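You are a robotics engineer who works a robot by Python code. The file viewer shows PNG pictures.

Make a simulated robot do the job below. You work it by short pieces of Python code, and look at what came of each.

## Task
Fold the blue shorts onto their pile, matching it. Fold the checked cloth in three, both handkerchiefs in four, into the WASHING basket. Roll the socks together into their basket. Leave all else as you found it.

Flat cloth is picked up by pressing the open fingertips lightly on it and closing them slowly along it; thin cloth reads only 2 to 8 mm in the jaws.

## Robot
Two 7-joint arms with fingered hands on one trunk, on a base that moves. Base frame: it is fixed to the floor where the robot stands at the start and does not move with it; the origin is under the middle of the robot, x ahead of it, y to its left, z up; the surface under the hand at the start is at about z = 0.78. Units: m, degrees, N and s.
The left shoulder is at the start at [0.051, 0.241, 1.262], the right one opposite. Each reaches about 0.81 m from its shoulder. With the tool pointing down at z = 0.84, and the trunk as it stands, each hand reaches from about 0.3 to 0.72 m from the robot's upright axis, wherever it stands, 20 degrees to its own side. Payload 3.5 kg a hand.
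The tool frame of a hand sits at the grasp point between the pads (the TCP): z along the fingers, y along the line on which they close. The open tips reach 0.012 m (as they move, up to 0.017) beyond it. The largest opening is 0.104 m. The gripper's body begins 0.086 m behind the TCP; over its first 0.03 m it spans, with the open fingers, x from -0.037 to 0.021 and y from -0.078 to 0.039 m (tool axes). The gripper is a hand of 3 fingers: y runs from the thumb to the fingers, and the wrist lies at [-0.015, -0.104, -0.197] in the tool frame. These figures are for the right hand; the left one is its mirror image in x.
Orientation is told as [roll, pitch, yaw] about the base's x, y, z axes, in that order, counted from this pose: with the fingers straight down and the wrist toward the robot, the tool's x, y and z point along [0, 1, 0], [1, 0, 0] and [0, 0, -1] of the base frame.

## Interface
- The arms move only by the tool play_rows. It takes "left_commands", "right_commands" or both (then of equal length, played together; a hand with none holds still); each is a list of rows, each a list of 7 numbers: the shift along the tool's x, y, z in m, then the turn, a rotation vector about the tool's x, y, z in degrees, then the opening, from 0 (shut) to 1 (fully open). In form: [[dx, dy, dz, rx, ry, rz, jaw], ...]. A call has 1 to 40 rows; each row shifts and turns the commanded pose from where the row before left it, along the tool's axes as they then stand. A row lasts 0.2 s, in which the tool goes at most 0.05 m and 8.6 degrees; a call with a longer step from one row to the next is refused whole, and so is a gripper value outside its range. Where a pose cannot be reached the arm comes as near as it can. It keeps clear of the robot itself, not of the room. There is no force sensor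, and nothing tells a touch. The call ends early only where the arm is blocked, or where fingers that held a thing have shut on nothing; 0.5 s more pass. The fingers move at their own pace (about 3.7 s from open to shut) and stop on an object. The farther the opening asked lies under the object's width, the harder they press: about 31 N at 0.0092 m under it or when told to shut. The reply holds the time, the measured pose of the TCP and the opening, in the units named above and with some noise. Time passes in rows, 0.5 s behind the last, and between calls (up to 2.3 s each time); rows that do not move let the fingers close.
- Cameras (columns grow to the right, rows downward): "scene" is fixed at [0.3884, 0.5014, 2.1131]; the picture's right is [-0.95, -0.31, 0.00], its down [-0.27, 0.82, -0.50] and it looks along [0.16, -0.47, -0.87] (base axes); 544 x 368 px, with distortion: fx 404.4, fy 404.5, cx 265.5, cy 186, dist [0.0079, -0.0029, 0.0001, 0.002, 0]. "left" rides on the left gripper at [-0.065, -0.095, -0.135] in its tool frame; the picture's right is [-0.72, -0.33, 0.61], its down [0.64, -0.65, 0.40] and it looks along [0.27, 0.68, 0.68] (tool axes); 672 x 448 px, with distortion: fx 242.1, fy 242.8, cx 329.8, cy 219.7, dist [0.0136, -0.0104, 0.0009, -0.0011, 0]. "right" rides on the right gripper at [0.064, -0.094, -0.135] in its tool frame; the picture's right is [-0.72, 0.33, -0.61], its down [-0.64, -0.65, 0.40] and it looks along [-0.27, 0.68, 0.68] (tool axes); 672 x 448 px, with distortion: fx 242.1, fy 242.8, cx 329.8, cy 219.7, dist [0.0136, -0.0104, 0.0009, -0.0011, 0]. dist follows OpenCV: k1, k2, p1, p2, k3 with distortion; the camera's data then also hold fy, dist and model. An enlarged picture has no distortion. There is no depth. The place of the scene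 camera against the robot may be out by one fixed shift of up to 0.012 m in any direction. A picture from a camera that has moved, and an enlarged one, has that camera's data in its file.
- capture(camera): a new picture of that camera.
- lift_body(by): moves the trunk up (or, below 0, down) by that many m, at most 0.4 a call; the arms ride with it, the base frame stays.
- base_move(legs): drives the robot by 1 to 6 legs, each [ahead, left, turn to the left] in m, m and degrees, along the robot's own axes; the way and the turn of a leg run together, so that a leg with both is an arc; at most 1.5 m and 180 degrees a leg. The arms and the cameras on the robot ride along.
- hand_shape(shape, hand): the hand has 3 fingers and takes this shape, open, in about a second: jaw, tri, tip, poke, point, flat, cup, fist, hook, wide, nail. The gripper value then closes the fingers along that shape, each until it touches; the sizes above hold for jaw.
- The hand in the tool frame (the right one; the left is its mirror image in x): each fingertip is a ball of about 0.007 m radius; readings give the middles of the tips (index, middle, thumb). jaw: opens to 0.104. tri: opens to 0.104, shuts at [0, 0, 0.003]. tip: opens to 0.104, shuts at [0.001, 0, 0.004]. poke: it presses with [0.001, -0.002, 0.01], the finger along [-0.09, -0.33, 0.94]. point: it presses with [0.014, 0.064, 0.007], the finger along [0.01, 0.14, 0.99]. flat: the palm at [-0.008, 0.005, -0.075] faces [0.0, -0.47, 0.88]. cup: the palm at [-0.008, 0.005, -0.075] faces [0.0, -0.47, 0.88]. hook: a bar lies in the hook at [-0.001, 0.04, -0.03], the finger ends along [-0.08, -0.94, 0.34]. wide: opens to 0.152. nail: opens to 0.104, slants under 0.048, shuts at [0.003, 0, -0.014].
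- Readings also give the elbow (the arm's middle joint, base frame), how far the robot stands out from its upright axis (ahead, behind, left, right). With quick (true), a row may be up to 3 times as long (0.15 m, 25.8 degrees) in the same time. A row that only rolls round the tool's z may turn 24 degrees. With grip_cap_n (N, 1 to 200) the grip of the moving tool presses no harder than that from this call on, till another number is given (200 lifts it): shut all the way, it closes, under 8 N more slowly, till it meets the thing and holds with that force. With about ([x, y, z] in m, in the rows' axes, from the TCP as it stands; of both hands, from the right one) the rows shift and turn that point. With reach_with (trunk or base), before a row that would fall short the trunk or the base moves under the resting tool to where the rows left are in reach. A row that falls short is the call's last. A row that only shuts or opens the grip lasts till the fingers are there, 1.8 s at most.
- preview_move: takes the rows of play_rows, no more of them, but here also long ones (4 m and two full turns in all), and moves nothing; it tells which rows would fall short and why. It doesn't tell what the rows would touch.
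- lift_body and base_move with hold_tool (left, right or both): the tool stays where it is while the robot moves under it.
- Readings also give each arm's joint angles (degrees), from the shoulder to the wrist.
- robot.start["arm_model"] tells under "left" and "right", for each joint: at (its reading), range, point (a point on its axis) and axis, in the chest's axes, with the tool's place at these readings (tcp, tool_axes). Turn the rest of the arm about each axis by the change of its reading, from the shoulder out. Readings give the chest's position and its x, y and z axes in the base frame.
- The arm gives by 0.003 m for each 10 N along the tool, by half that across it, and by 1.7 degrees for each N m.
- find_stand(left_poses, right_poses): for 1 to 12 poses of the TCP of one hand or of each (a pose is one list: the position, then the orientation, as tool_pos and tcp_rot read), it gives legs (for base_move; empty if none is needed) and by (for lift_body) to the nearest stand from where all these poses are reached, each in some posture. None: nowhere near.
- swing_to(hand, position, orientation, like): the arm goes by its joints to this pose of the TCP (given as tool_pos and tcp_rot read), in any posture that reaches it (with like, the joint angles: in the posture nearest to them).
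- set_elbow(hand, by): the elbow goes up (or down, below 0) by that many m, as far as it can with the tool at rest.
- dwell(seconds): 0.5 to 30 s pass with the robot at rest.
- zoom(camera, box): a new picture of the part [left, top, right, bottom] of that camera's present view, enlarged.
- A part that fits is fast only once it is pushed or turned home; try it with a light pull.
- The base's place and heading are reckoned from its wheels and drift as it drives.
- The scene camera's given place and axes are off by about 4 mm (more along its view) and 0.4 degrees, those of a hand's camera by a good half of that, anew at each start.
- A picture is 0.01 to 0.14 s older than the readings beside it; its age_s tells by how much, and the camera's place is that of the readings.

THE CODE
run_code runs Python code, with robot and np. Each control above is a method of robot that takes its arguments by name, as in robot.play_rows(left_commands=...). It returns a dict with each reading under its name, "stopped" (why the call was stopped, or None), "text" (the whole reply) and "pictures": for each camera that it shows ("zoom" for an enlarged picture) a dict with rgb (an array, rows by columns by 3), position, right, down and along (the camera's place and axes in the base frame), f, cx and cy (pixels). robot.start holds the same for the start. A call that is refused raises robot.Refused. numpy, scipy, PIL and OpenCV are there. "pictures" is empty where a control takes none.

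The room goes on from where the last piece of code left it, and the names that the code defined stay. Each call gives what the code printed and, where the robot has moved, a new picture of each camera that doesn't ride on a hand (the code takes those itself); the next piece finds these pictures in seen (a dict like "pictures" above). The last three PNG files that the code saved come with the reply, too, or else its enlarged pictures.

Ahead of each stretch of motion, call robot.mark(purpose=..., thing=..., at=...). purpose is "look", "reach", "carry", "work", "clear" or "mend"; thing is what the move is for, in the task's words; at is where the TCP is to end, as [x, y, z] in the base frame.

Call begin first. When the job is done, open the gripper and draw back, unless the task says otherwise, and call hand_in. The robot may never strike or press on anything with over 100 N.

Request:
begin()

```text
The code runs in /workdir/runs/start0.
t: 0.0
left_tool_pos: [0.4026, 0.0743, 0.9931]
left_tcp_rot: [0.0, 0.1, 0.0]
left_grip_width: 0.1038
left_shape: jaw
left_fingertips: [[-0.0057, 0.058, 0.0032], [0.0114, 0.0587, 0.0038], [0.0006, -0.0588, 0.0024]]
left_joint angles: [78.7, 30.5, -90.0, 129.7, 37.3, -97.4, 95.6]
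left_elbow: [0.314, 0.369, 1.186]
right_tool_pos: [0.4038, -0.2448, 0.9997]
right_tcp_rot: [0.0, 0.1, -0.1]
right_grip_width: 0.1035
right_shape: jaw
right_fingertips: [[0.0057, 0.0573, 0.0031], [-0.0116, 0.0588, 0.0036], [0.0002, -0.0595, 0.0022]]
right_joint angles: [15.7, 20.1, -4.9, 138.9, 16.6, -109.3, 19.3]
right_elbow: [0.132, -0.342, 0.989]
trunk travel left (down, up): [-0.358, 0.396]
robot x, y, heading: [0.0007, 0.0004, 0.1]
stands out: [0.48, 0.24, 0.42, 0.4]
chest position: [0.0308, -0.0, 1.2642]
chest axes: [[0.9963, 0.0, -0.0855], [0.0, 1.0, 0.0], [0.0855, 0.0, 0.9963]]
at 0 s; pictures: scene
```

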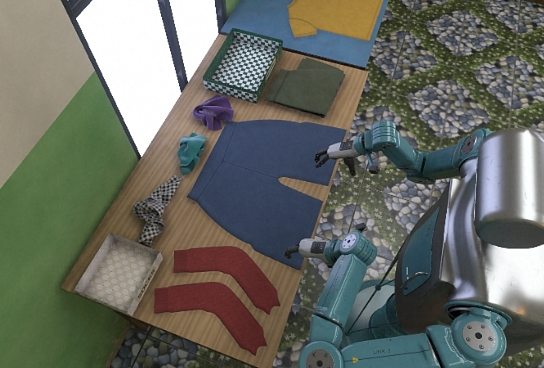

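```python
import numpy as np, cv2, json
from PIL import Image
print(robot.start.keys())
print({k:v for k,v in robot.start.items() if k not in('pictures','text')})
p=robot.start['pictures']['scene']
print({k:v for k,v in p.items() if k!='rgb'})
def save(p,name,s=1):
    im=Image.fromarray(p['rgb'] if isinstance(p,dict) else p)
    if s!=1: im=im.resize((int(im.width*s),int(im.height*s)),Image.LANCZOS)
    im.save(name)
save(p,'scene.png',2.5)
l=robot.capture(camera='left')['pictures']['left']; save(l,'l.png',1.5)
r=robot.capture(camera='right')['pictures']['right']; save(r,'r.png',1.5)
```

```text
dict_keys(['stopped', 'text', 't', 'left_tool_pos', 'left_tcp_rot', 'left_grip_width', 'left_shape', 'left_fingertips', 'left_joint angles', 'left_elbow', 'right_tool_pos', 'right_tcp_rot', 'right_grip_width', 'right_shape', 'right_fingertips', 'right_joint angles', 'right_elbow', 'trunk travel left (down, up)', 'robot x, y, heading', 'stands out', 'chest position', 'chest axes', 'pictures', 'arm_model'])
{'stopped': None, 't': 0.0, 'left_tool_pos': [0.4026, 0.0743, 0.9931], 'left_tcp_rot': [0.0, 0.1, 0.0], 'left_grip_width': 0.1038, 'left_shape': 'jaw', 'left_fingertips': [[-0.0057, 0.058, 0.0032], [0.0114, 0.0587, 0.0038], [0.0006, -0.0588, 0.0024]], 'left_joint angles': [78.7, 30.5, -90.0, 129.7, 37.3, -97.4, 95.6], 'left_elbow': [0.314, 0.369, 1.186], 'right_tool_pos': [0.4038, -0.2448, 0.9997], 'right_tcp_rot': [0.0, 0.1, -0.1], 'right_grip_width': 0.1035, 'right_shape': 'jaw', 'right_fingertips': [[0.0057, 0.0573, 0.0031], [-0.0116, 0.0588, 0.0036], [0.0002, -0.0595, 0.0022]], 'right_joint angles': [15.7, 20.1, -4.9, 138.9, 16.6, -109.3, 19.3], 'right_elbow': [0.132, -0.342, 0.989], 'trunk travel left (down, up)': [-0.358, 0.396], 'robot x, y, heading': [0.0007, 0.0004, 0.1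], 'stands out': [0.48, 0.24, 0.42, 0.4], 'chest position': [0.0308, -0.0, 1.2642], 'chest axes': [[0.9963, 0.0, -0.0855], [0.0, 1.0, 0.0], [0.0855, 0.0, 0.9963]], 'arm_model': {'left': {'at': [78.75, 30.46, -90.04, 129.74, 37.27, -97.43, 95.64], 'range': [[-66.0, 170.0], [-23.0, 147.0], [-147.0, 147.0], [2.0, 144.0], [-164.0, 164.0], [-115.0, 115.0], [-172.0, 172.0]], 'point': [[0.02, 0.1735, 0.0], [0.02, 0.2405, 0.0], [0.0965, 0.2864, -0.0152], [0.2893, 0.3686, -0.0536], [0.303, 0.2761, -0.0564], [0.273, 0.0893, -0.0505], [0.3097, 0.0893, -0.0915]], 'axis': [[0.0, -1.0, 0.0], [0.1951, 0.0, 0.9808], [-0.8454, -0.5069, 0.1682], [-0.1955, 0.0006, -0.9807], [0.1582, 0.9869, -0.0309], [-0.7417, 0.0981, -0.6635], [-0.6668, -0.0008, 0.7452]], 'slides': [False, False, False, False, False, False, False], 'tcp': [0.3937, 0.0743, -0.2383], 'tool_axes': [[-0.0006, 1.0, 0.0004], [0.9965, 0.0006, 0.084], [0.084, 0.0005, -0.9965]]}, 'right': {'at': [15.69, 20.06, -4.88, 138.91, 16.57, -109.33, 19.32], 'range': [[-66.0, 170.0], [-23.0, 147.0], [-147.0, 147.0], [2.0, 144.0], [-164.0, 164.0], [-115.0, 115.0], [-172.0, 172.0]], 'point': [[0.02, -0.1735, 0.0], [0.02, -0.2405, 0.0], [0.043, -0.2716, -0.0818], [0.1244, -0.3417, -0.2658], [0.1897, -0.3187, -0.2028], [0.2738, -0.2598, -0.0438], [0.3104, -0.2599, -0.0848]], 'axis': [[0.0, -1.0, 0.0], [-0.9628, 0.0, -0.2704], [0.254, -0.3429, -0.9044], [-0.0105, -0.936, 0.3519], [0.4443, 0.3109, 0.8402], [0.2453, -0.9442, 0.2197], [0.666, -0.0005, -0.746]], 'slides': [False, False, False, False, False, False, False], 'tcp': [0.3943, -0.2448, -0.2317], 'tool_axes': [[0.0015, 1.0, 0.0007], [0.9966, -0.0016, 0.083], [0.083, 0.0005, -0.9966]]}}}
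{'position': array([0.3884, 0.5014, 2.1131]), 'right': array([-0.9492, -0.3146,  0.    ]), 'down': array([-0.273 ,  0.8235, -0.4974]), 'along': array([ 0.1565, -0.4721, -0.8675]), 'f': 404.4, 'cx': 265.5, 'cy': 186.0, 'fy': 404.5, 'dist': array([ 0.0079, -0.0029,  0.0001,  0.002 ,  0.    ]), 'model': 'radial', 'age_s': 0.099}
at 0 s; pictures: scene.png, l.png, r.png
```

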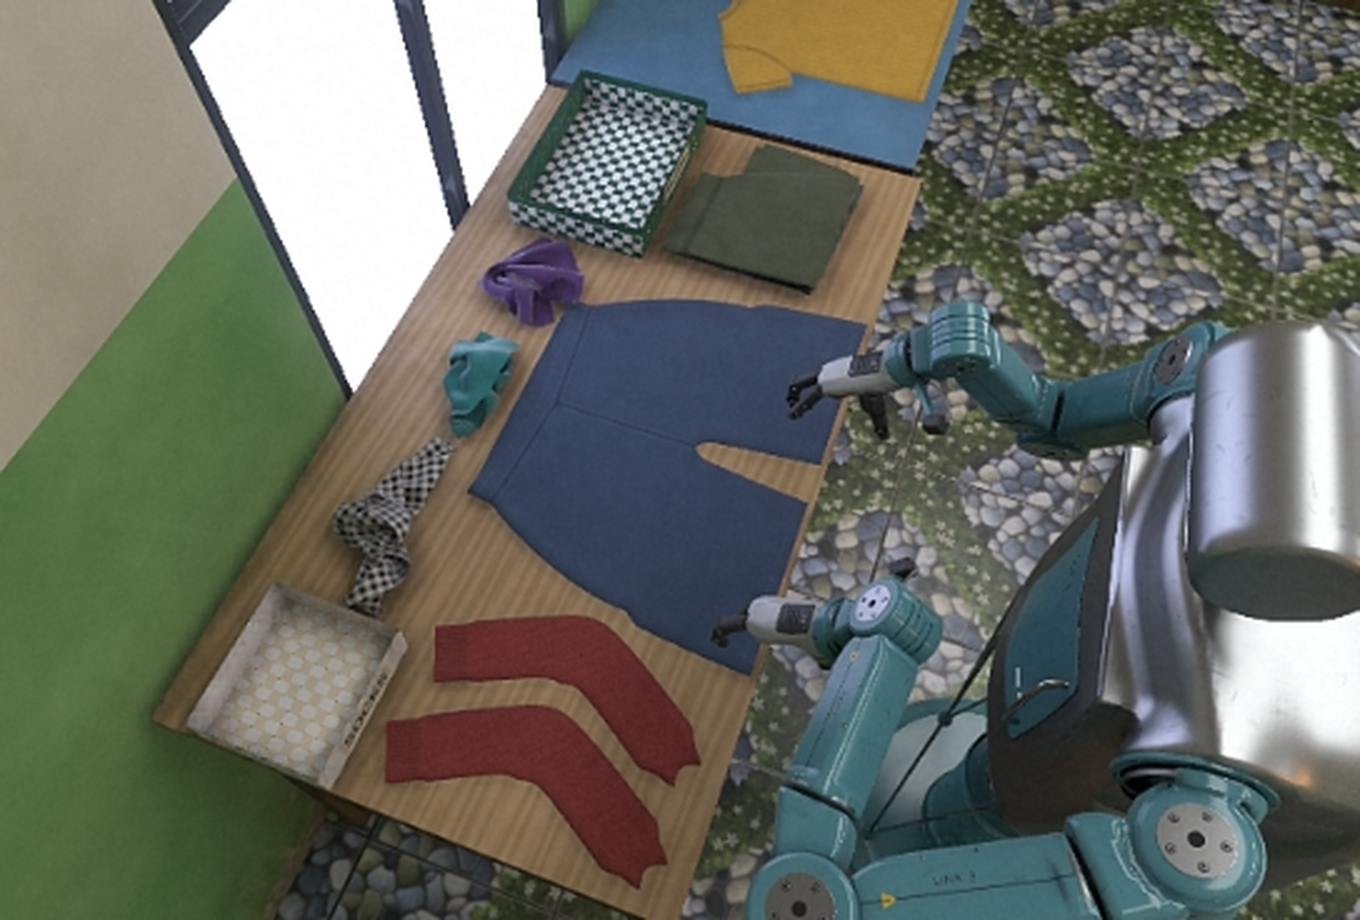

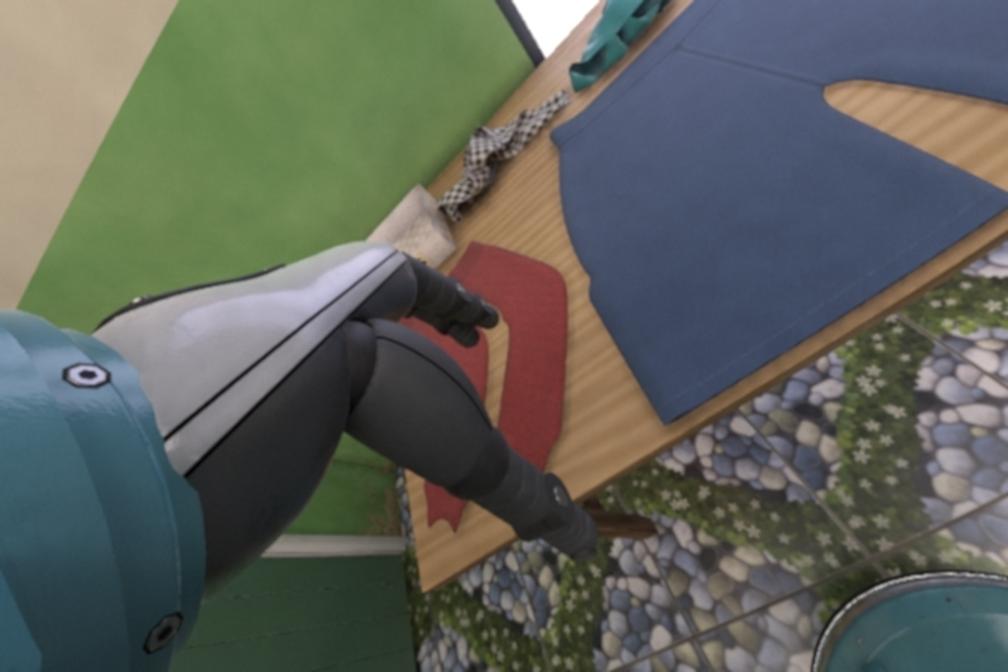

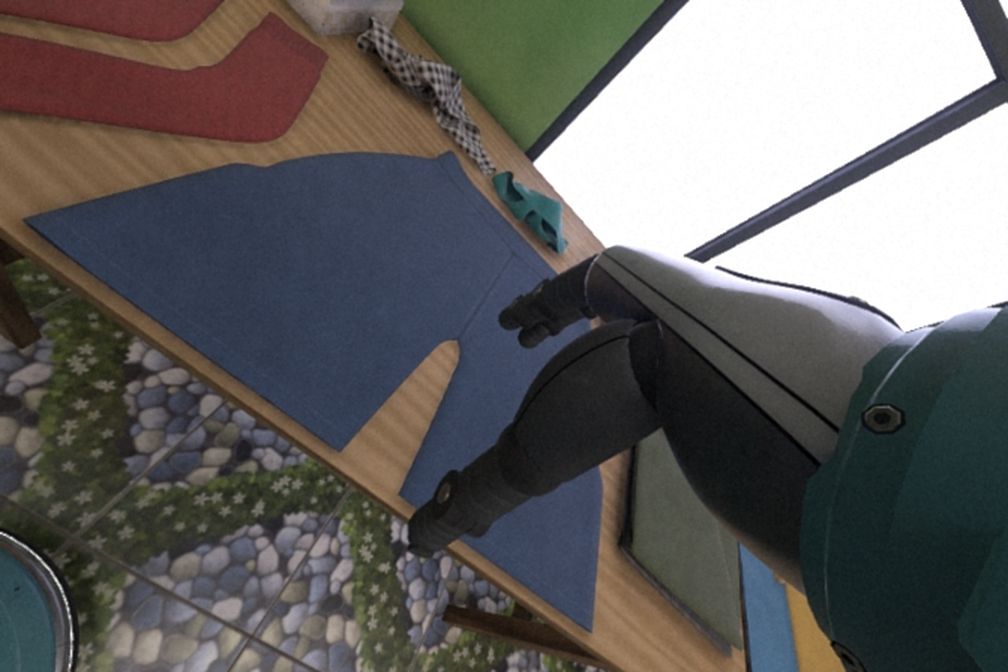

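```python
def Z(box,name,cam='scene'):
    p=robot.zoom(camera=cam,box=box)['pictures']['zoom']; save(p,name); return p
z1=Z([190,15,370,135],'z1.png')
z2=Z([120,85,260,255],'z2.png')
z3=Z([60,220,290,368],'z3.png')
print(z1['rgb'].shape,{k:v for k,v in z1.items() if k!='rgb'})
```

```text
(371, 544, 3) {'position': array([0.3884, 0.5014, 2.1131]), 'right': array([-0.9492, -0.3146,  0.    ]), 'down': array([-0.273 ,  0.8235, -0.4974]), 'along': array([ 0.1565, -0.4721, -0.8675]), 'f': 1223.0, 'cx': 228.5, 'cy': 520.8, 'age_s': 0.099}
at 0 s; pictures: z1.png, z2.png, z3.png
```

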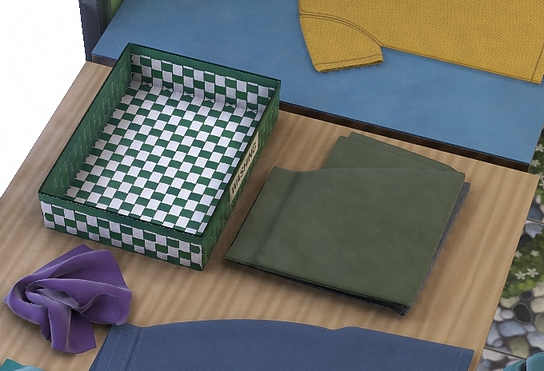

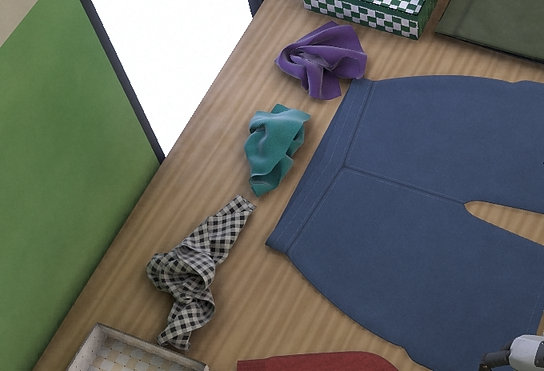

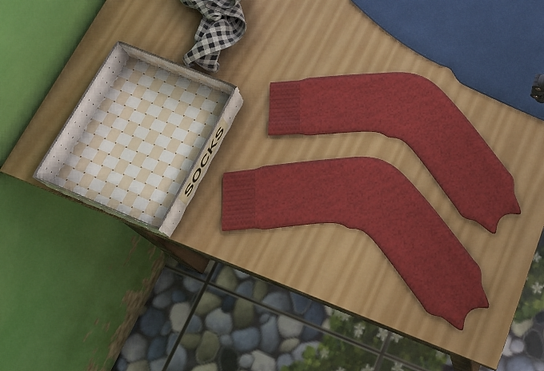

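```python
def proj(p,P):
    P=np.asarray(P,float); d=P-p['position']
    x=d@p['right']; y=d@p['down']; z=d@p['along']
    z=np.where(z>1e-4,z,np.nan)
    x=x/z;y=y/z
    if 'dist' in p:
        k1,k2,p1,p2,k3=p['dist']; r2=x*x+y*y
        bad=r2>3.5
        rad=1+k1*r2+k2*r2**2+k3*r2**3
        x,y=x*rad+2*p1*x*y+p2*(r2+2*x*x), y*rad+p1*(r2+2*y*y)+2*p2*x*y
        x=np.where(bad,np.nan,x)
    return np.stack([p['f']*x+p['cx'],p.get('fy',p['f'])*y+p['cy']],-1)
def ray(p,u,v):
    if 'dist' in p:
        K=np.array([[p['f'],0,p['cx']],[0,p.get('fy',p['f']),p['cy']],[0,0,1]])
        x,y=cv2.undistortPoints(np.array([[[u,v]]],float),K,np.array(p['dist']))[0,0]
    else: x,y=(u-p['cx'])/p['f'],(v-p['cy'])/p['f']
    d=x*p['right']+y*p['down']+p['along']; return d/np.linalg.norm(d)
def hit(p,u,v,z):
    d=ray(p,u,v); return p['position']+d*(z-p['position'][2])/d[2]
def tri(obs):
    A=np.zeros((3,3));b=np.zeros(3)
    for p,u,v in obs:
        d=ray(p,u,v);M=np.eye(3)-np.outer(d,d);A+=M;b+=M@p['position']
    X=np.linalg.solve(A,b)
    return X,[np.linalg.norm(np.cross(X-p['position'],ray(p,u,v))) for p,u,v in obs]
ZT=0.78
def ortho(ps,xr,yr,res=0.001,z=None,grid=0.05,name=None,marks=None):
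    # up = +x, left = +y
    z=ZT if z is None else z
    if isinstance(ps,dict): ps=[ps]
    xs=np.arange(xr[1],xr[0],-res); ys=np.arange(yr[1],yr[0],-res)
    X,Y=np.meshgrid(xs,ys,indexing='ij'); P=np.stack([X,Y,np.full_like(X,z)],-1)
    out=np.zeros(X.shape+(3,),np.uint8)
    for p in ps:
        uv=proj(p,P); uv=np.nan_to_num(uv,nan=-10).astype(np.float32)
        h,w=p['rgb'].shape[:2]
        m=(uv[...,0]>=1)&(uv[...,0]<w-2)&(uv[...,1]>=1)&(uv[...,1]<h-2)
        im=cv2.remap(p['rgb'],uv[...,0],uv[...,1],cv2.INTER_CUBIC)
        out[m]=im[m]
    raw=out.copy()
    if grid:
        ov=out.copy()
        for x in np.arange(np.ceil(xr[0]/grid-1e-6)*grid,xr[1]+1e-6,grid):
            r=int(round((xr[1]-x)/res)); cv2.line(ov,(0,r),(out.shape[1],r),(255,255,255),1)
        for y in np.arange(np.ceil(yr[0]/grid-1e-6)*grid,yr[1]+1e-6,grid):
            c=int(round((yr[1]-y)/res)); cv2.line(ov,(c,0),(c,out.shape[0]),(255,255,255),1)
        out=cv2.addWeighted(ov,0.25,out,0.75,0)
        for x in np.arange(np.ceil(xr[0]/grid-1e-6)*grid,xr[1]+1e-6,grid):
            r=int(round((xr[1]-x)/res)); cv2.putText(out,'%.2f'%x,(2,r-2),0,0.4,(255,255,0),1,cv2.LINE_AA)
        for y in np.arange(np.ceil(yr[0]/grid-1e-6)*grid,yr[1]+1e-6,grid):
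            c=int(round((yr[1]-y)/res)); cv2.putText(out,'%.2f'%y,(c-16,12),0,0.38,(255,255,0),1,cv2.LINE_AA)
    for m in (marks or []):
        cv2.circle(out,(int(round((yr[1]-m[1])/res)),int(round((xr[1]-m[0])/res))),4,(255,0,255),1,cv2.LINE_AA)
    if name: Image.fromarray(out).save(name)
    return raw
def tiles(xr,yr,z=None,size=110):
    z=ZT if z is None else z
    sc=robot.start['pictures']['scene']
    xs=np.linspace(xr[0],xr[1],30); ys=np.linspace(yr[0],yr[1],30)
    uv=proj(sc,np.array([[x,y,z] for x in xs for y in ys]))
    w=size; h=int(size*368/544)
    u0,v0=np.maximum(uv.min(0)-3,0); u1,v1=np.minimum(uv.max(0)+3,[544,368])
    out=[]
    for u in np.arange(u0,u1,w-6):
        for v in np.arange(v0,v1,h-6):
            uu=int(min(u,544-w)); vv=int(min(v,368-h))
            if not ((uv[:,0]>uu-10)&(uv[:,0]<uu+w+10)&(uv[:,1]>vv-10)&(uv[:,1]<vv+h+10)).any(): continue
            out.append(robot.zoom(camera='scene',box=[uu,vv,uu+w,vv+h])['pictures']['zoom'])
    return out
def smap(xr,yr,res=0.001,z=None,name='map.png',size=110,**k):
    t=tiles(xr,yr,z,size); return ortho(t,xr,yr,res,z,name=name,**k),t
raw0,T0=smap((0.25,1.1),(-1.1,0.65),res=0.00115,name='map0.png')
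print(len(T0))
ortho(T0,(0.3,1.05),(-1.0,-0.35),res=0.0007,name='map1.png',z=0.79);
ortho([l],(0.25,1.1),(-1.1,0.65),res=0.00115,name='map2.png');
```

```text
22
at 0 s; pictures: map0.png, map1.png, map2.png
```

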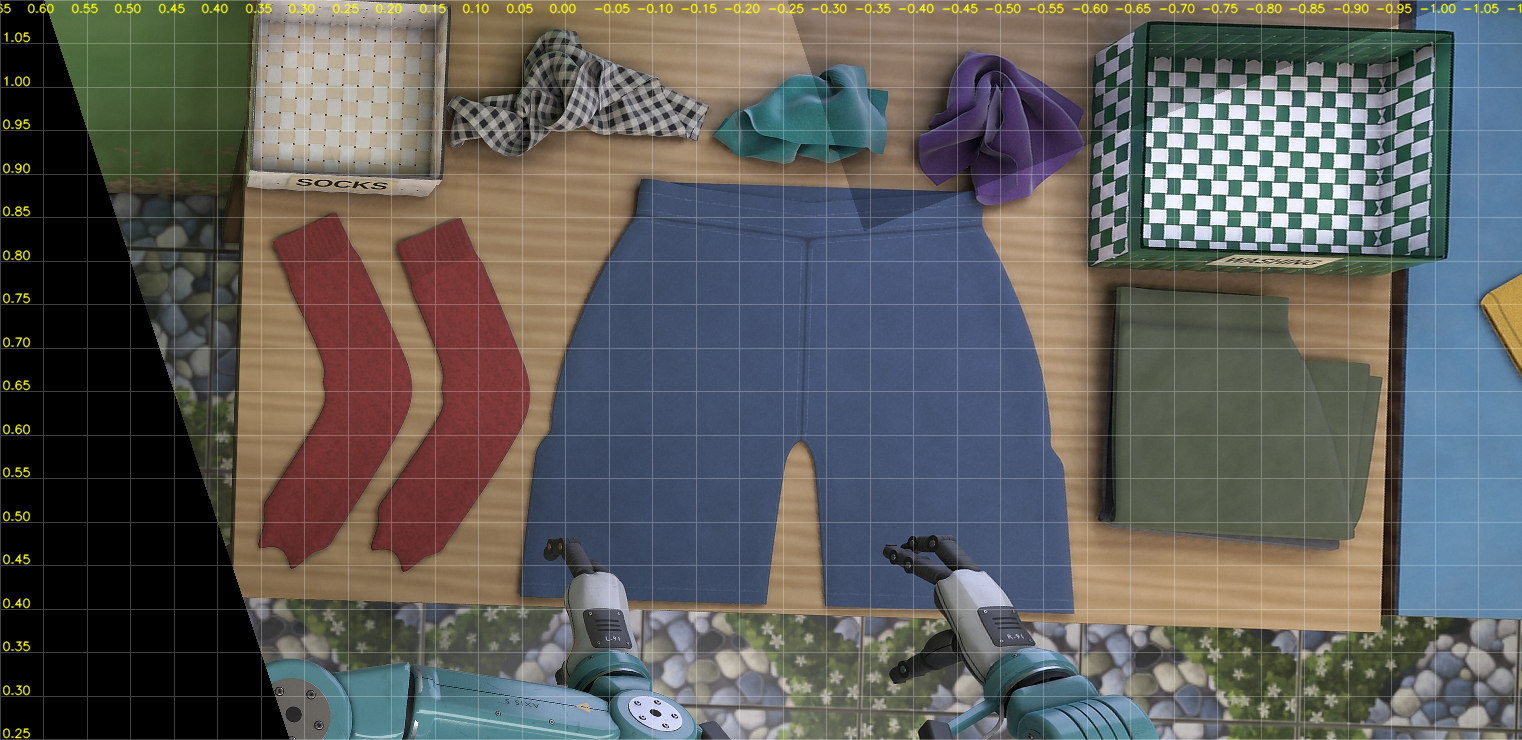

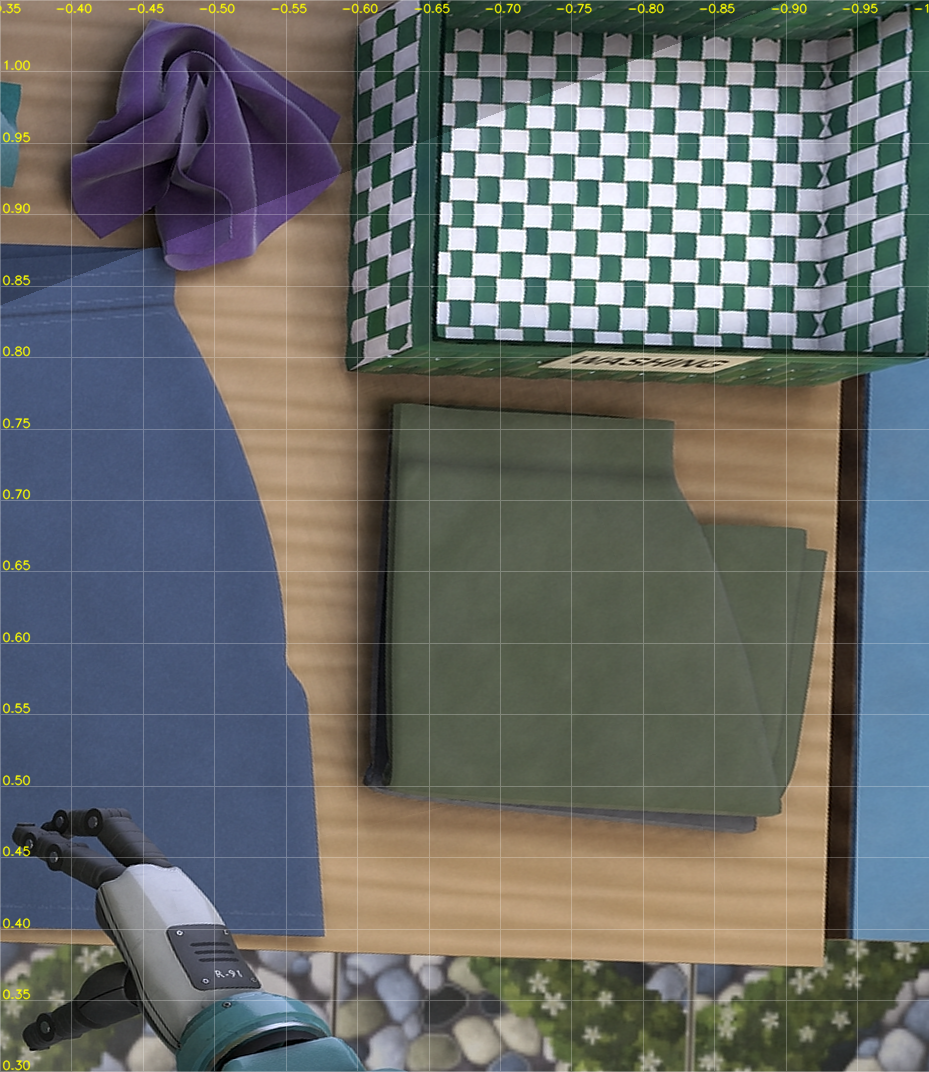

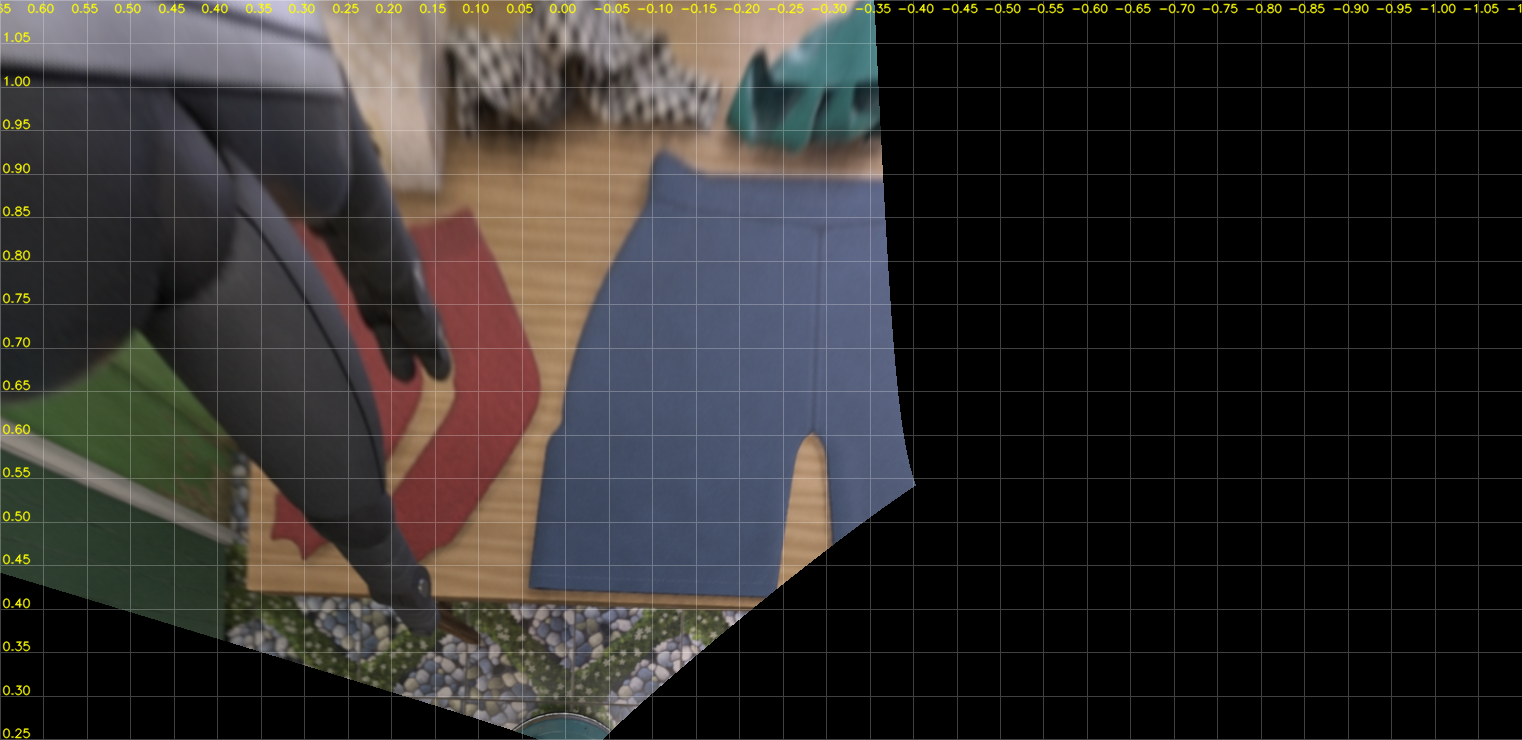

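```python
def ZS(box,name,cam='scene',s=2):
    p=robot.zoom(camera=cam,box=box)['pictures']['zoom']; save(p,name,s); return p
a=ZS([260,52,352,122],'a.png')
b=ZS([400,280,620,447],'b.png','right')
c=ZS([190,85,280,150],'c.png')
sc=robot.start['pictures']['scene']
# hem corner left, crotch, in the three cameras
for nm,P in [('hemL',(0.414,0.052,0.782)),('hemLi',(0.406,-0.230,0.782)),('hemRi',(0.403,-0.297,0.782)),('hemR',(0.395,-0.583,0.782))]:
    print(nm,proj(sc,P),proj(l,P)*1.5,proj(r,P)*1.5)
u=lambda P:proj(sc,np.array(P))
print(tri([(sc,*u((0.414,0.052,0.78))),(l,665/1.5,424/1.5),(r,23/1.5,219/1.5)]))
print(tri([(l,665/1.5,424/1.5),(r,23/1.5,219/1.5)]))
print(tri([(l,823/1.5,91/1.5),(r,455/1.5,339/1.5)]))
print(tri([(sc,*u((0.594,-0.270,0.78))),(l,823/1.5,91/1.5),(r,455/1.5,339/1.5)]))
print(tri([(sc,*u((0.395,-0.583,0.78))),(r,591/1.5,631/1.5)]))
print(tri([(sc,*u((0.406,-0.230,0.78))),(r,340/1.5,451/1.5)]))
```

```text
hemL [300.10547303 270.16567481] [662.12398418 440.58703487] [-10.63147801 221.10857596]
hemLi [322.98439438 200.80978861] [1017.09783301  213.10330637] [323.4365451 455.8139539]
hemRi [328.13523217 186.16484226] [         nan 150.09414469] [383.07542008 498.56149133]
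hemR [346.85524213 129.48763574] [          nan 4481.39178002] [584.46168027 637.8761085 ]
(array([0.42251467, 0.04591719, 0.77928069]), [np.float64(0.010139104639402744), np.float64(0.005019630370674648), np.float64(0.0063853787145414734)])
(array([0.42454283, 0.04089929, 0.78680275]), [np.float64(0.001998327808080191), np.float64(0.0019983278080801803)])
(array([ 0.60021449, -0.27797792,  0.78194909]), [np.float64(0.0017817781167483097), np.float64(0.0017817781167484127)])
(array([ 0.59491337, -0.27267248,  0.78606637]), [np.float64(0.005529712925532669), np.float64(0.0010453740758128293), np.float64(0.004991847366888242)])
(array([ 0.39519784, -0.55390012,  0.81530217]), [np.float64(0.0004472168704184033), np.float64(0.00044721687041851516)])
(array([ 0.4113524 , -0.23550256,  0.7794906 ]), [np.float64(0.007012497127811026), np.float64(0.007012497127810815)])
at 0 s; pictures: a.png, b.png, c.png
```

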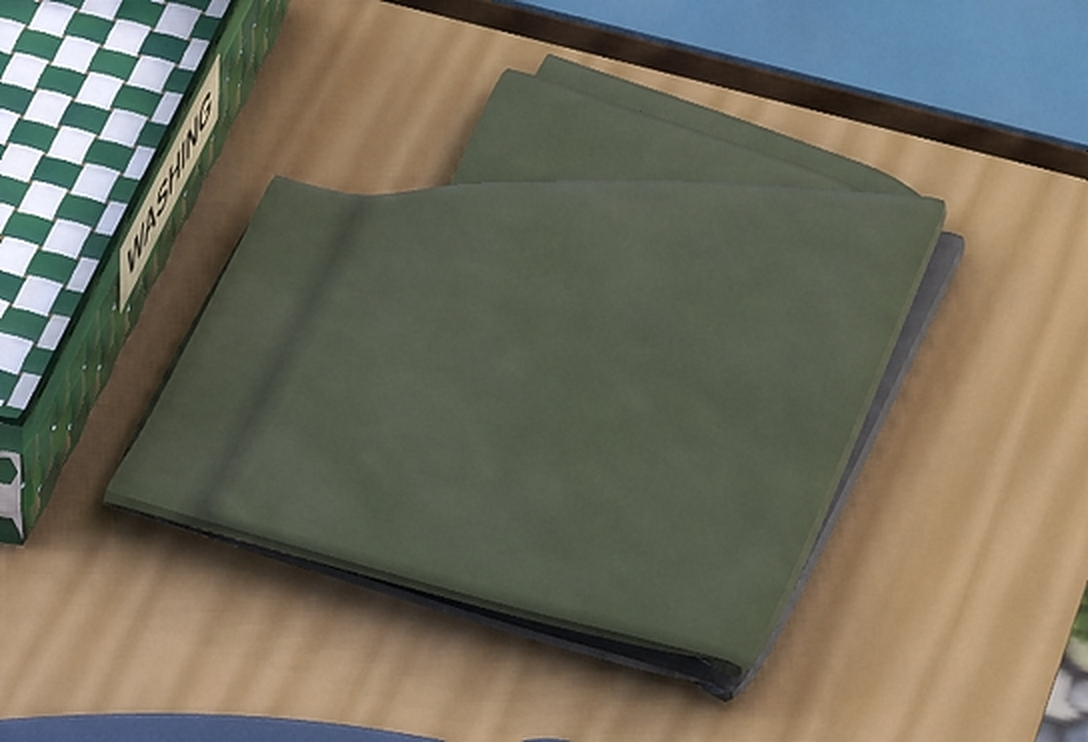

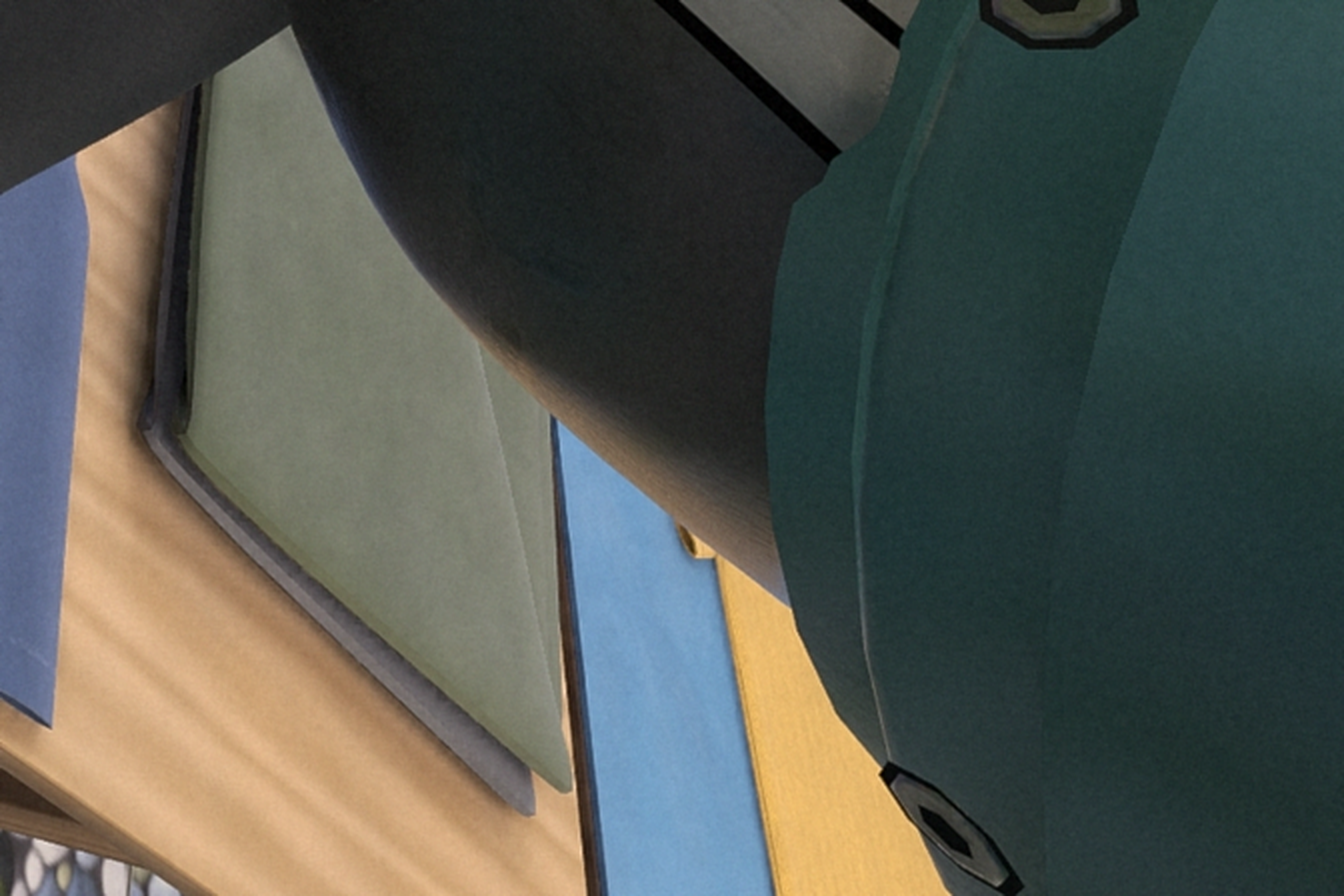

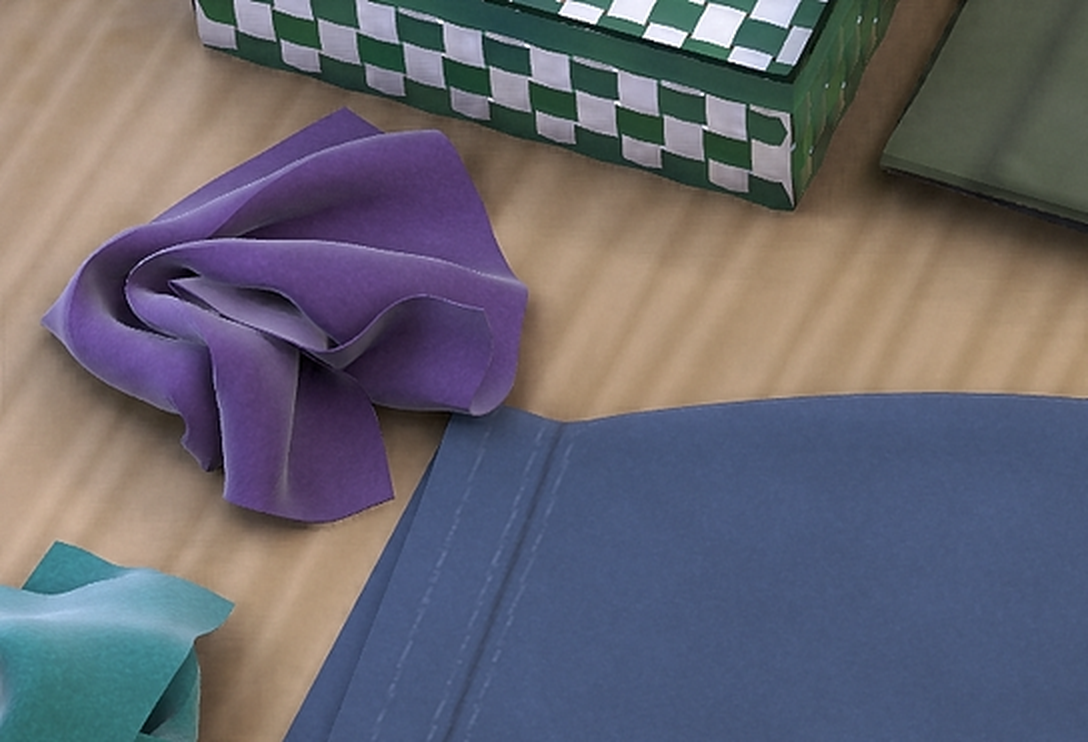

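```python
from scipy.spatial.transform import Rotation as Rot, Slerp
from scipy.optimize import least_squares
R0=np.array([[0,1,0],[1,0,0],[0,0,-1.]])
def Rm(rpy): return Rot.from_euler('xyz',rpy,degrees=True).as_matrix()@R0
def rpy(R): return Rot.from_matrix(R@R0.T).as_euler('xyz',degrees=True)
zz=ZS([300,100,544,368],'a.png')
def hity(p,u,v,y):
    d=ray(p,u,v); return p['position']+d*(y-p['position'][1])/d[1]
for uv in [(1055,615),(1040,700),(1100,530),(990,740),(945,718)]:
    print(uv,hity(sc,uv[0]/2.5,uv[1]/2.5,0).round(3))
pl=[(815,660),(835,615),(880,585),(940,573),(1000,577)];pr=[(3,533),(40,560),(68,610),(75,660)]
for z in (0.15,0.2,0.25,0.3,0.35):
    print(z,[round(float(np.hypot(*hit(l,a/1.5,b/1.5,z)[:2])),3) for a,b in pl],[round(float(np.hypot(*hit(r,a/1.5,b/1.5,z)[:2])),3) for a,b in pr])
o=robot.preview_move(left_commands=[[0.02,0.03,0,0,0,-20,0.5]])
print(o['text'])
o=robot.find_stand(left_poses=[[0.45,0.03,0.795,0,0,-80],[0.43,-0.57,0.80,0,0,-80]],right_poses=[[0.87,-0.11,0.795,0,0,45],[0.87,-0.46,0.80,0,0,45]])
print(o)
o=robot.find_stand(right_poses=[[0.87,-0.11,0.795,0,0,45]]);print(o['text'])
o=robot.find_stand(right_poses=[[1.0,-0.5,0.795,0,0,0]]);print(o['text'])
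```

```text
(1055, 615) [0.123 0.    1.113]
(1040, 700) [0.063 0.    0.875]
(1100, 530) [0.145 0.    1.3  ]
(990, 740) [0.069 0.    0.677]
(945, 718) [0.141 0.    0.708]
0.15 [0.23, 0.231, 0.231, 0.235, 0.238] [0.232, 0.228, 0.228, 0.235]
0.2 [0.231, 0.235, 0.235, 0.237, 0.237] [0.235, 0.234, 0.235, 0.24]
0.25 [0.233, 0.238, 0.239, 0.239, 0.237] [0.239, 0.24, 0.241, 0.245]
0.3 [0.235, 0.242, 0.243, 0.241, 0.237] [0.243, 0.246, 0.248, 0.25]
0.35 [0.237, 0.245, 0.246, 0.244, 0.238] [0.248, 0.252, 0.254, 0.256]
every row is in reach
left fingertips at the last pose, as now bent (base frame): [[0.489, 0.109, 0.99], [0.484, 0.125, 0.989], [0.377, 0.074, 0.991]]
{'stopped': None, 'text': 'legs: [[0.3, -0.3, 0.0], [0.0, 0.0, 90.0]]\nby: -0.1', 'legs': [[0.3, -0.3, 0.0], [0.0, 0.0, 90.0]], 'by': -0.1, 'pictures': {}}
legs: [[0.3, 0.0, 0.0]]
by: -0.1
legs: [[0.3, -0.225, 0.0], [0.0, 0.0, 30.0]]
by: -0.1
at 0 s; pictures: scene, a.png
```

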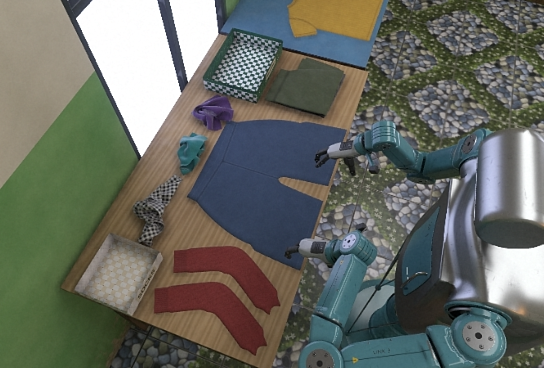

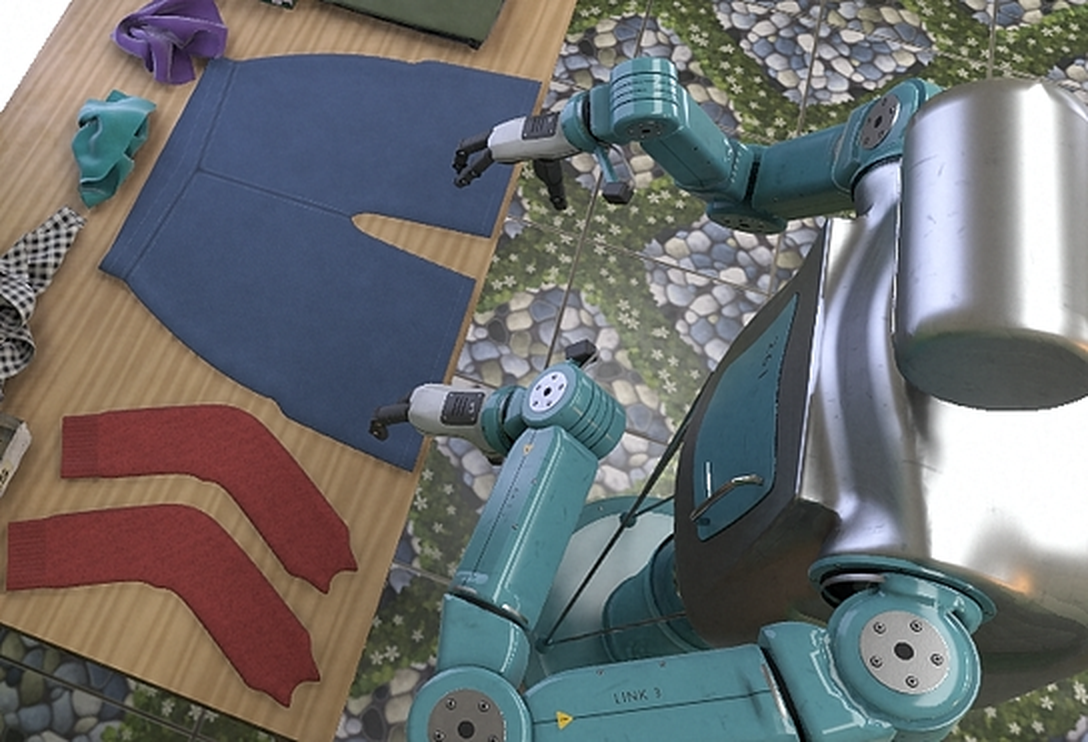

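```python
AM=robot.start['arm_model']
def fk(h,q):
    m=AM[h]; R=np.eye(3); t=np.zeros(3); pts=[]
    for i in range(7):
        a=np.array(m['axis'][i]); a/=np.linalg.norm(a); p=np.array(m['point'][i])
        pts.append(R@p+t)
        Ri=Rot.from_rotvec(a*np.radians(q[i]-m['at'][i])).as_matrix()
        t=R@(p-Ri@p)+t; R=R@Ri
    return R@np.array(m['tcp'])+t, R@np.array(m['tool_axes']).T, np.array(pts)
S=dict(robot.start)
CMD={}
def sync(o,hands=('left','right')):
    for h in hands:
        CMD[h]=[np.array(o[h+'_tool_pos'],float),Rm(o[h+'_tcp_rot']),CMD[h][2] if h in CMD else 1.0]
sync(S)
def show(o=None):
    o=o or S
    if o.get('stopped'): print('STOPPED:',o['stopped'])
    print('t',o['t'],'base',o['robot x, y, heading'],'chest',o['chest position'])
    for h in('left','right'):
        print(h,o[h+'_tool_pos'],o[h+'_tcp_rot'],'w',o[h+'_grip_width'],'err',((np.array(o[h+'_tool_pos'])-CMD[h][0])*1000).round(1),'q',o[h+'_joint angles'],'el',o[h+'_elbow'])
def torows(start,poses):
    p,R=start[0].copy(),start[1].copy(); rows=[]
    for P,Q,j in poses:
        d=R.T@(P-p); w=Rot.from_matrix(R.T@Q).as_rotvec(degrees=True)
        rows.append([float(x) for x in (*d,*w,min(1,max(0,j)))]); p,R=P,Q
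    return rows
def virt(base,dz,P,R):
    # pose P,R as seen by a robot standing at base (x,y,heading), trunk moved by dz -> pose for the robot as it stands now
    b=S['robot x, y, heading']
    A=Rot.from_euler('z',b[2]-base[2],degrees=True).as_matrix()
    return A@(np.array(P)-[base[0],base[1],dz])+[b[0],b[1],0],A@R
def pv(L=None,Rr=None,base=None,dz=0):
    kw={}
    for h,W in(('left',L),('right',Rr)):
        if W is None: continue
        poses=[]
        for w in W:
            P,R=np.array(w[:3],float),Rm(w[3:6])
            if base is not None: P,R=virt(base,dz,P,R)
            poses.append((P,R,0.4))
        kw[h+'_commands']=torows(CMD[h],poses)
    try: return robot.preview_move(**kw)['text'].split('\n')
    except robot.Refused as e: return ['refused '+str(e)]
def short(t): return ' | '.join(x for x in t if 'fingertips' not in x)
for base,dz in [((0.2,-0.3,0),0),((0.2,-0.3,0),-0.1),((0.2,-0.35,20),-0.1),((0.24,-0.35,30),-0.05),((0.22,-0.4,20),-0.05)]:
    L=[[0.45,0.02,0.9,0,0,-80],[0.45,0.02,0.795,0,0,-80],[0.44,-0.27,0.97,0,0,-80],[0.43,-0.57,0.80,0,0,-80]]
    Rr=[[0.86,-0.11,0.9,0,0,35],[0.86,-0.11,0.795,0,0,35],[0.86,-0.28,0.92,0,0,35],[0.855,-0.46,0.80,0,0,35]]
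    print(base,dz,short(pv(L,Rr,base,dz)))
```

```text
(0.2, -0.3, 0) 0 left hand would fall short: row 3, 4 (row 3: joint 4 at its end (1 is at the shoulder); short by 0.061 m and 0.0 degrees; another posture of the arm reaches the last pose; with reach_with the robot looks for a place from which the rows are in reach) | right hand would fall short: row 1, 2, 3, 4 (row 1: joint 2 at its end (1 is at the shoulder); short by 0.09 m and 6.0 degrees; the last pose is in reach with the trunk moved by -0.1 m; with reach_with the robot looks for a place from which the rows are in reach)
(0.2, -0.3, 0) -0.1 left hand would fall short: row 1, 2, 3, 4 (row 1: joint 4 at its end (1 is at the shoulder); short by 0.211 m and 58.0 degrees; another posture of the arm reaches the last pose; with reach_with the robot looks for a place from which the rows are in reach) | right hand would fall short: row 1, 2, 3 (row 1: joint 2 at its end (1 is at the shoulder); short by 0.07 m and 5.0 degrees; another posture of the arm reaches the last pose; with reach_with the robot looks for a place from which the rows are in reach)
(0.2, -0.35, 20) -0.1 left hand would fall short: row 4 (row 4: the arm would meet the robot's body; short by 0.291 m and 0.0 degrees; no clear posture reaches the last pose from here; it does with the base -0.1 m ahead and 0.0 to the left; with reach_with the robot looks for a place from which the rows are in reach) | right hand would fall short: row 1, 2, 3 (row 1: the arm is stretched; short by 0.012 m and 0.0 degrees; another posture of the arm reaches the last pose; with reach_with the robot looks for a place from which the rows are in reach)
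(0.24, -0.35, 30) -0.05 left hand would fall short: row 4 (row 4: the arm would meet the robot's body; short by 0.34 m and 0.0 degrees; no clear posture reaches the last pose from here; it does with the base -0.141 m ahead and -0.141 to the left; it does with the tool turned by [-28.0, 10.0, 0.0] degrees about the base axes; with reach_with the robot looks for a place from which the rows are in reach)
(0.22, -0.4, 20) -0.05 left hand would fall short: row 4 (row 4: the arm would meet the robot's body; short by 0.265 m and 0.0 degrees; the last pose is in reach with the trunk moved by 0.05 m; with reach_with the robot looks for a place from which the rows are in reach) | right hand would fall short: row 1, 2, 3 (row 1: the arm is stretched; short by 0.04 m and 1.0 degrees; another posture of the arm reaches the last pose; with reach_with the robot looks for a place from which the rows are in reach)
at 0 s; pictures: scene
```

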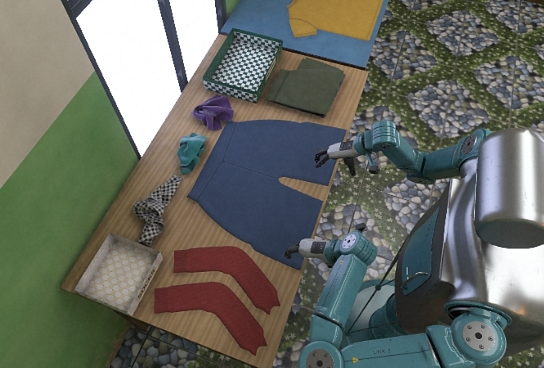

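```python
def zero_model(h):
    m=AM[h]; R=np.eye(3); t=np.zeros(3); pts=[];ax=[]
    for i in range(7):
        a=np.array(m['axis'][i]); a/=np.linalg.norm(a); p=np.array(m['point'][i])
        pts.append(R@p+t); ax.append(R@a)
        Ri=Rot.from_rotvec(a*np.radians(0-m['at'][i])).as_matrix()
        t=R@(p-Ri@p)+t; R=R@Ri
    return np.array(pts),np.array(ax),R@np.array(m['tcp'])+t,R@np.array(m['tool_axes']).T
np.set_printoptions(precision=4,suppress=True,linewidth=160)
ZM={h:zero_model(h) for h in('left','right')}
for h in ZM: print(h,*ZM[h],sep='\n')
```

```text
left
[[ 0.02    0.1735  0.    ]
 [ 0.02    0.2405  0.    ]
 [ 0.02    0.2405 -0.0905]
 [ 0.0488  0.2405 -0.3016]
 [ 0.0201  0.2405 -0.3907]
 [ 0.0201  0.2405 -0.5799]
 [ 0.0202  0.2405 -0.635 ]]
[[ 0.     -1.      0.    ]
 [ 1.      0.     -0.    ]
 [ 0.      0.      1.    ]
 [-0.     -1.      0.    ]
 [ 0.0001  0.0001  1.    ]
 [ 0.     -1.      0.0001]
 [ 0.0001  0.      1.    ]]
[-0.0151  0.2253 -0.8004]
[[-0.      0.7985 -0.602 ]
 [ 1.     -0.     -0.    ]
 [-0.0001 -0.602  -0.7985]]
right
[[ 0.02   -0.1735  0.    ]
 [ 0.02   -0.2405  0.    ]
 [ 0.02   -0.2406 -0.0905]
 [ 0.0487 -0.2405 -0.3016]
 [ 0.02   -0.2405 -0.3907]
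 [ 0.02   -0.2404 -0.58  ]
 [ 0.0199 -0.2405 -0.6349]]
[[ 0.     -1.      0.    ]
 [-1.      0.      0.    ]
 [-0.      0.0001 -1.    ]
 [-0.     -1.     -0.0001]
 [-0.0001  0.0001 -1.    ]
 [ 0.0001 -1.     -0.0002]
 [-0.0002  0.0002 -1.    ]]
[-0.0154 -0.2253 -0.8004]
[[-0.0001  0.7986 -0.6019]
 [ 1.      0.0002  0.    ]
 [ 0.0003 -0.6019 -0.7986]]
at 0 s; pictures: none, as the robot has not moved
```

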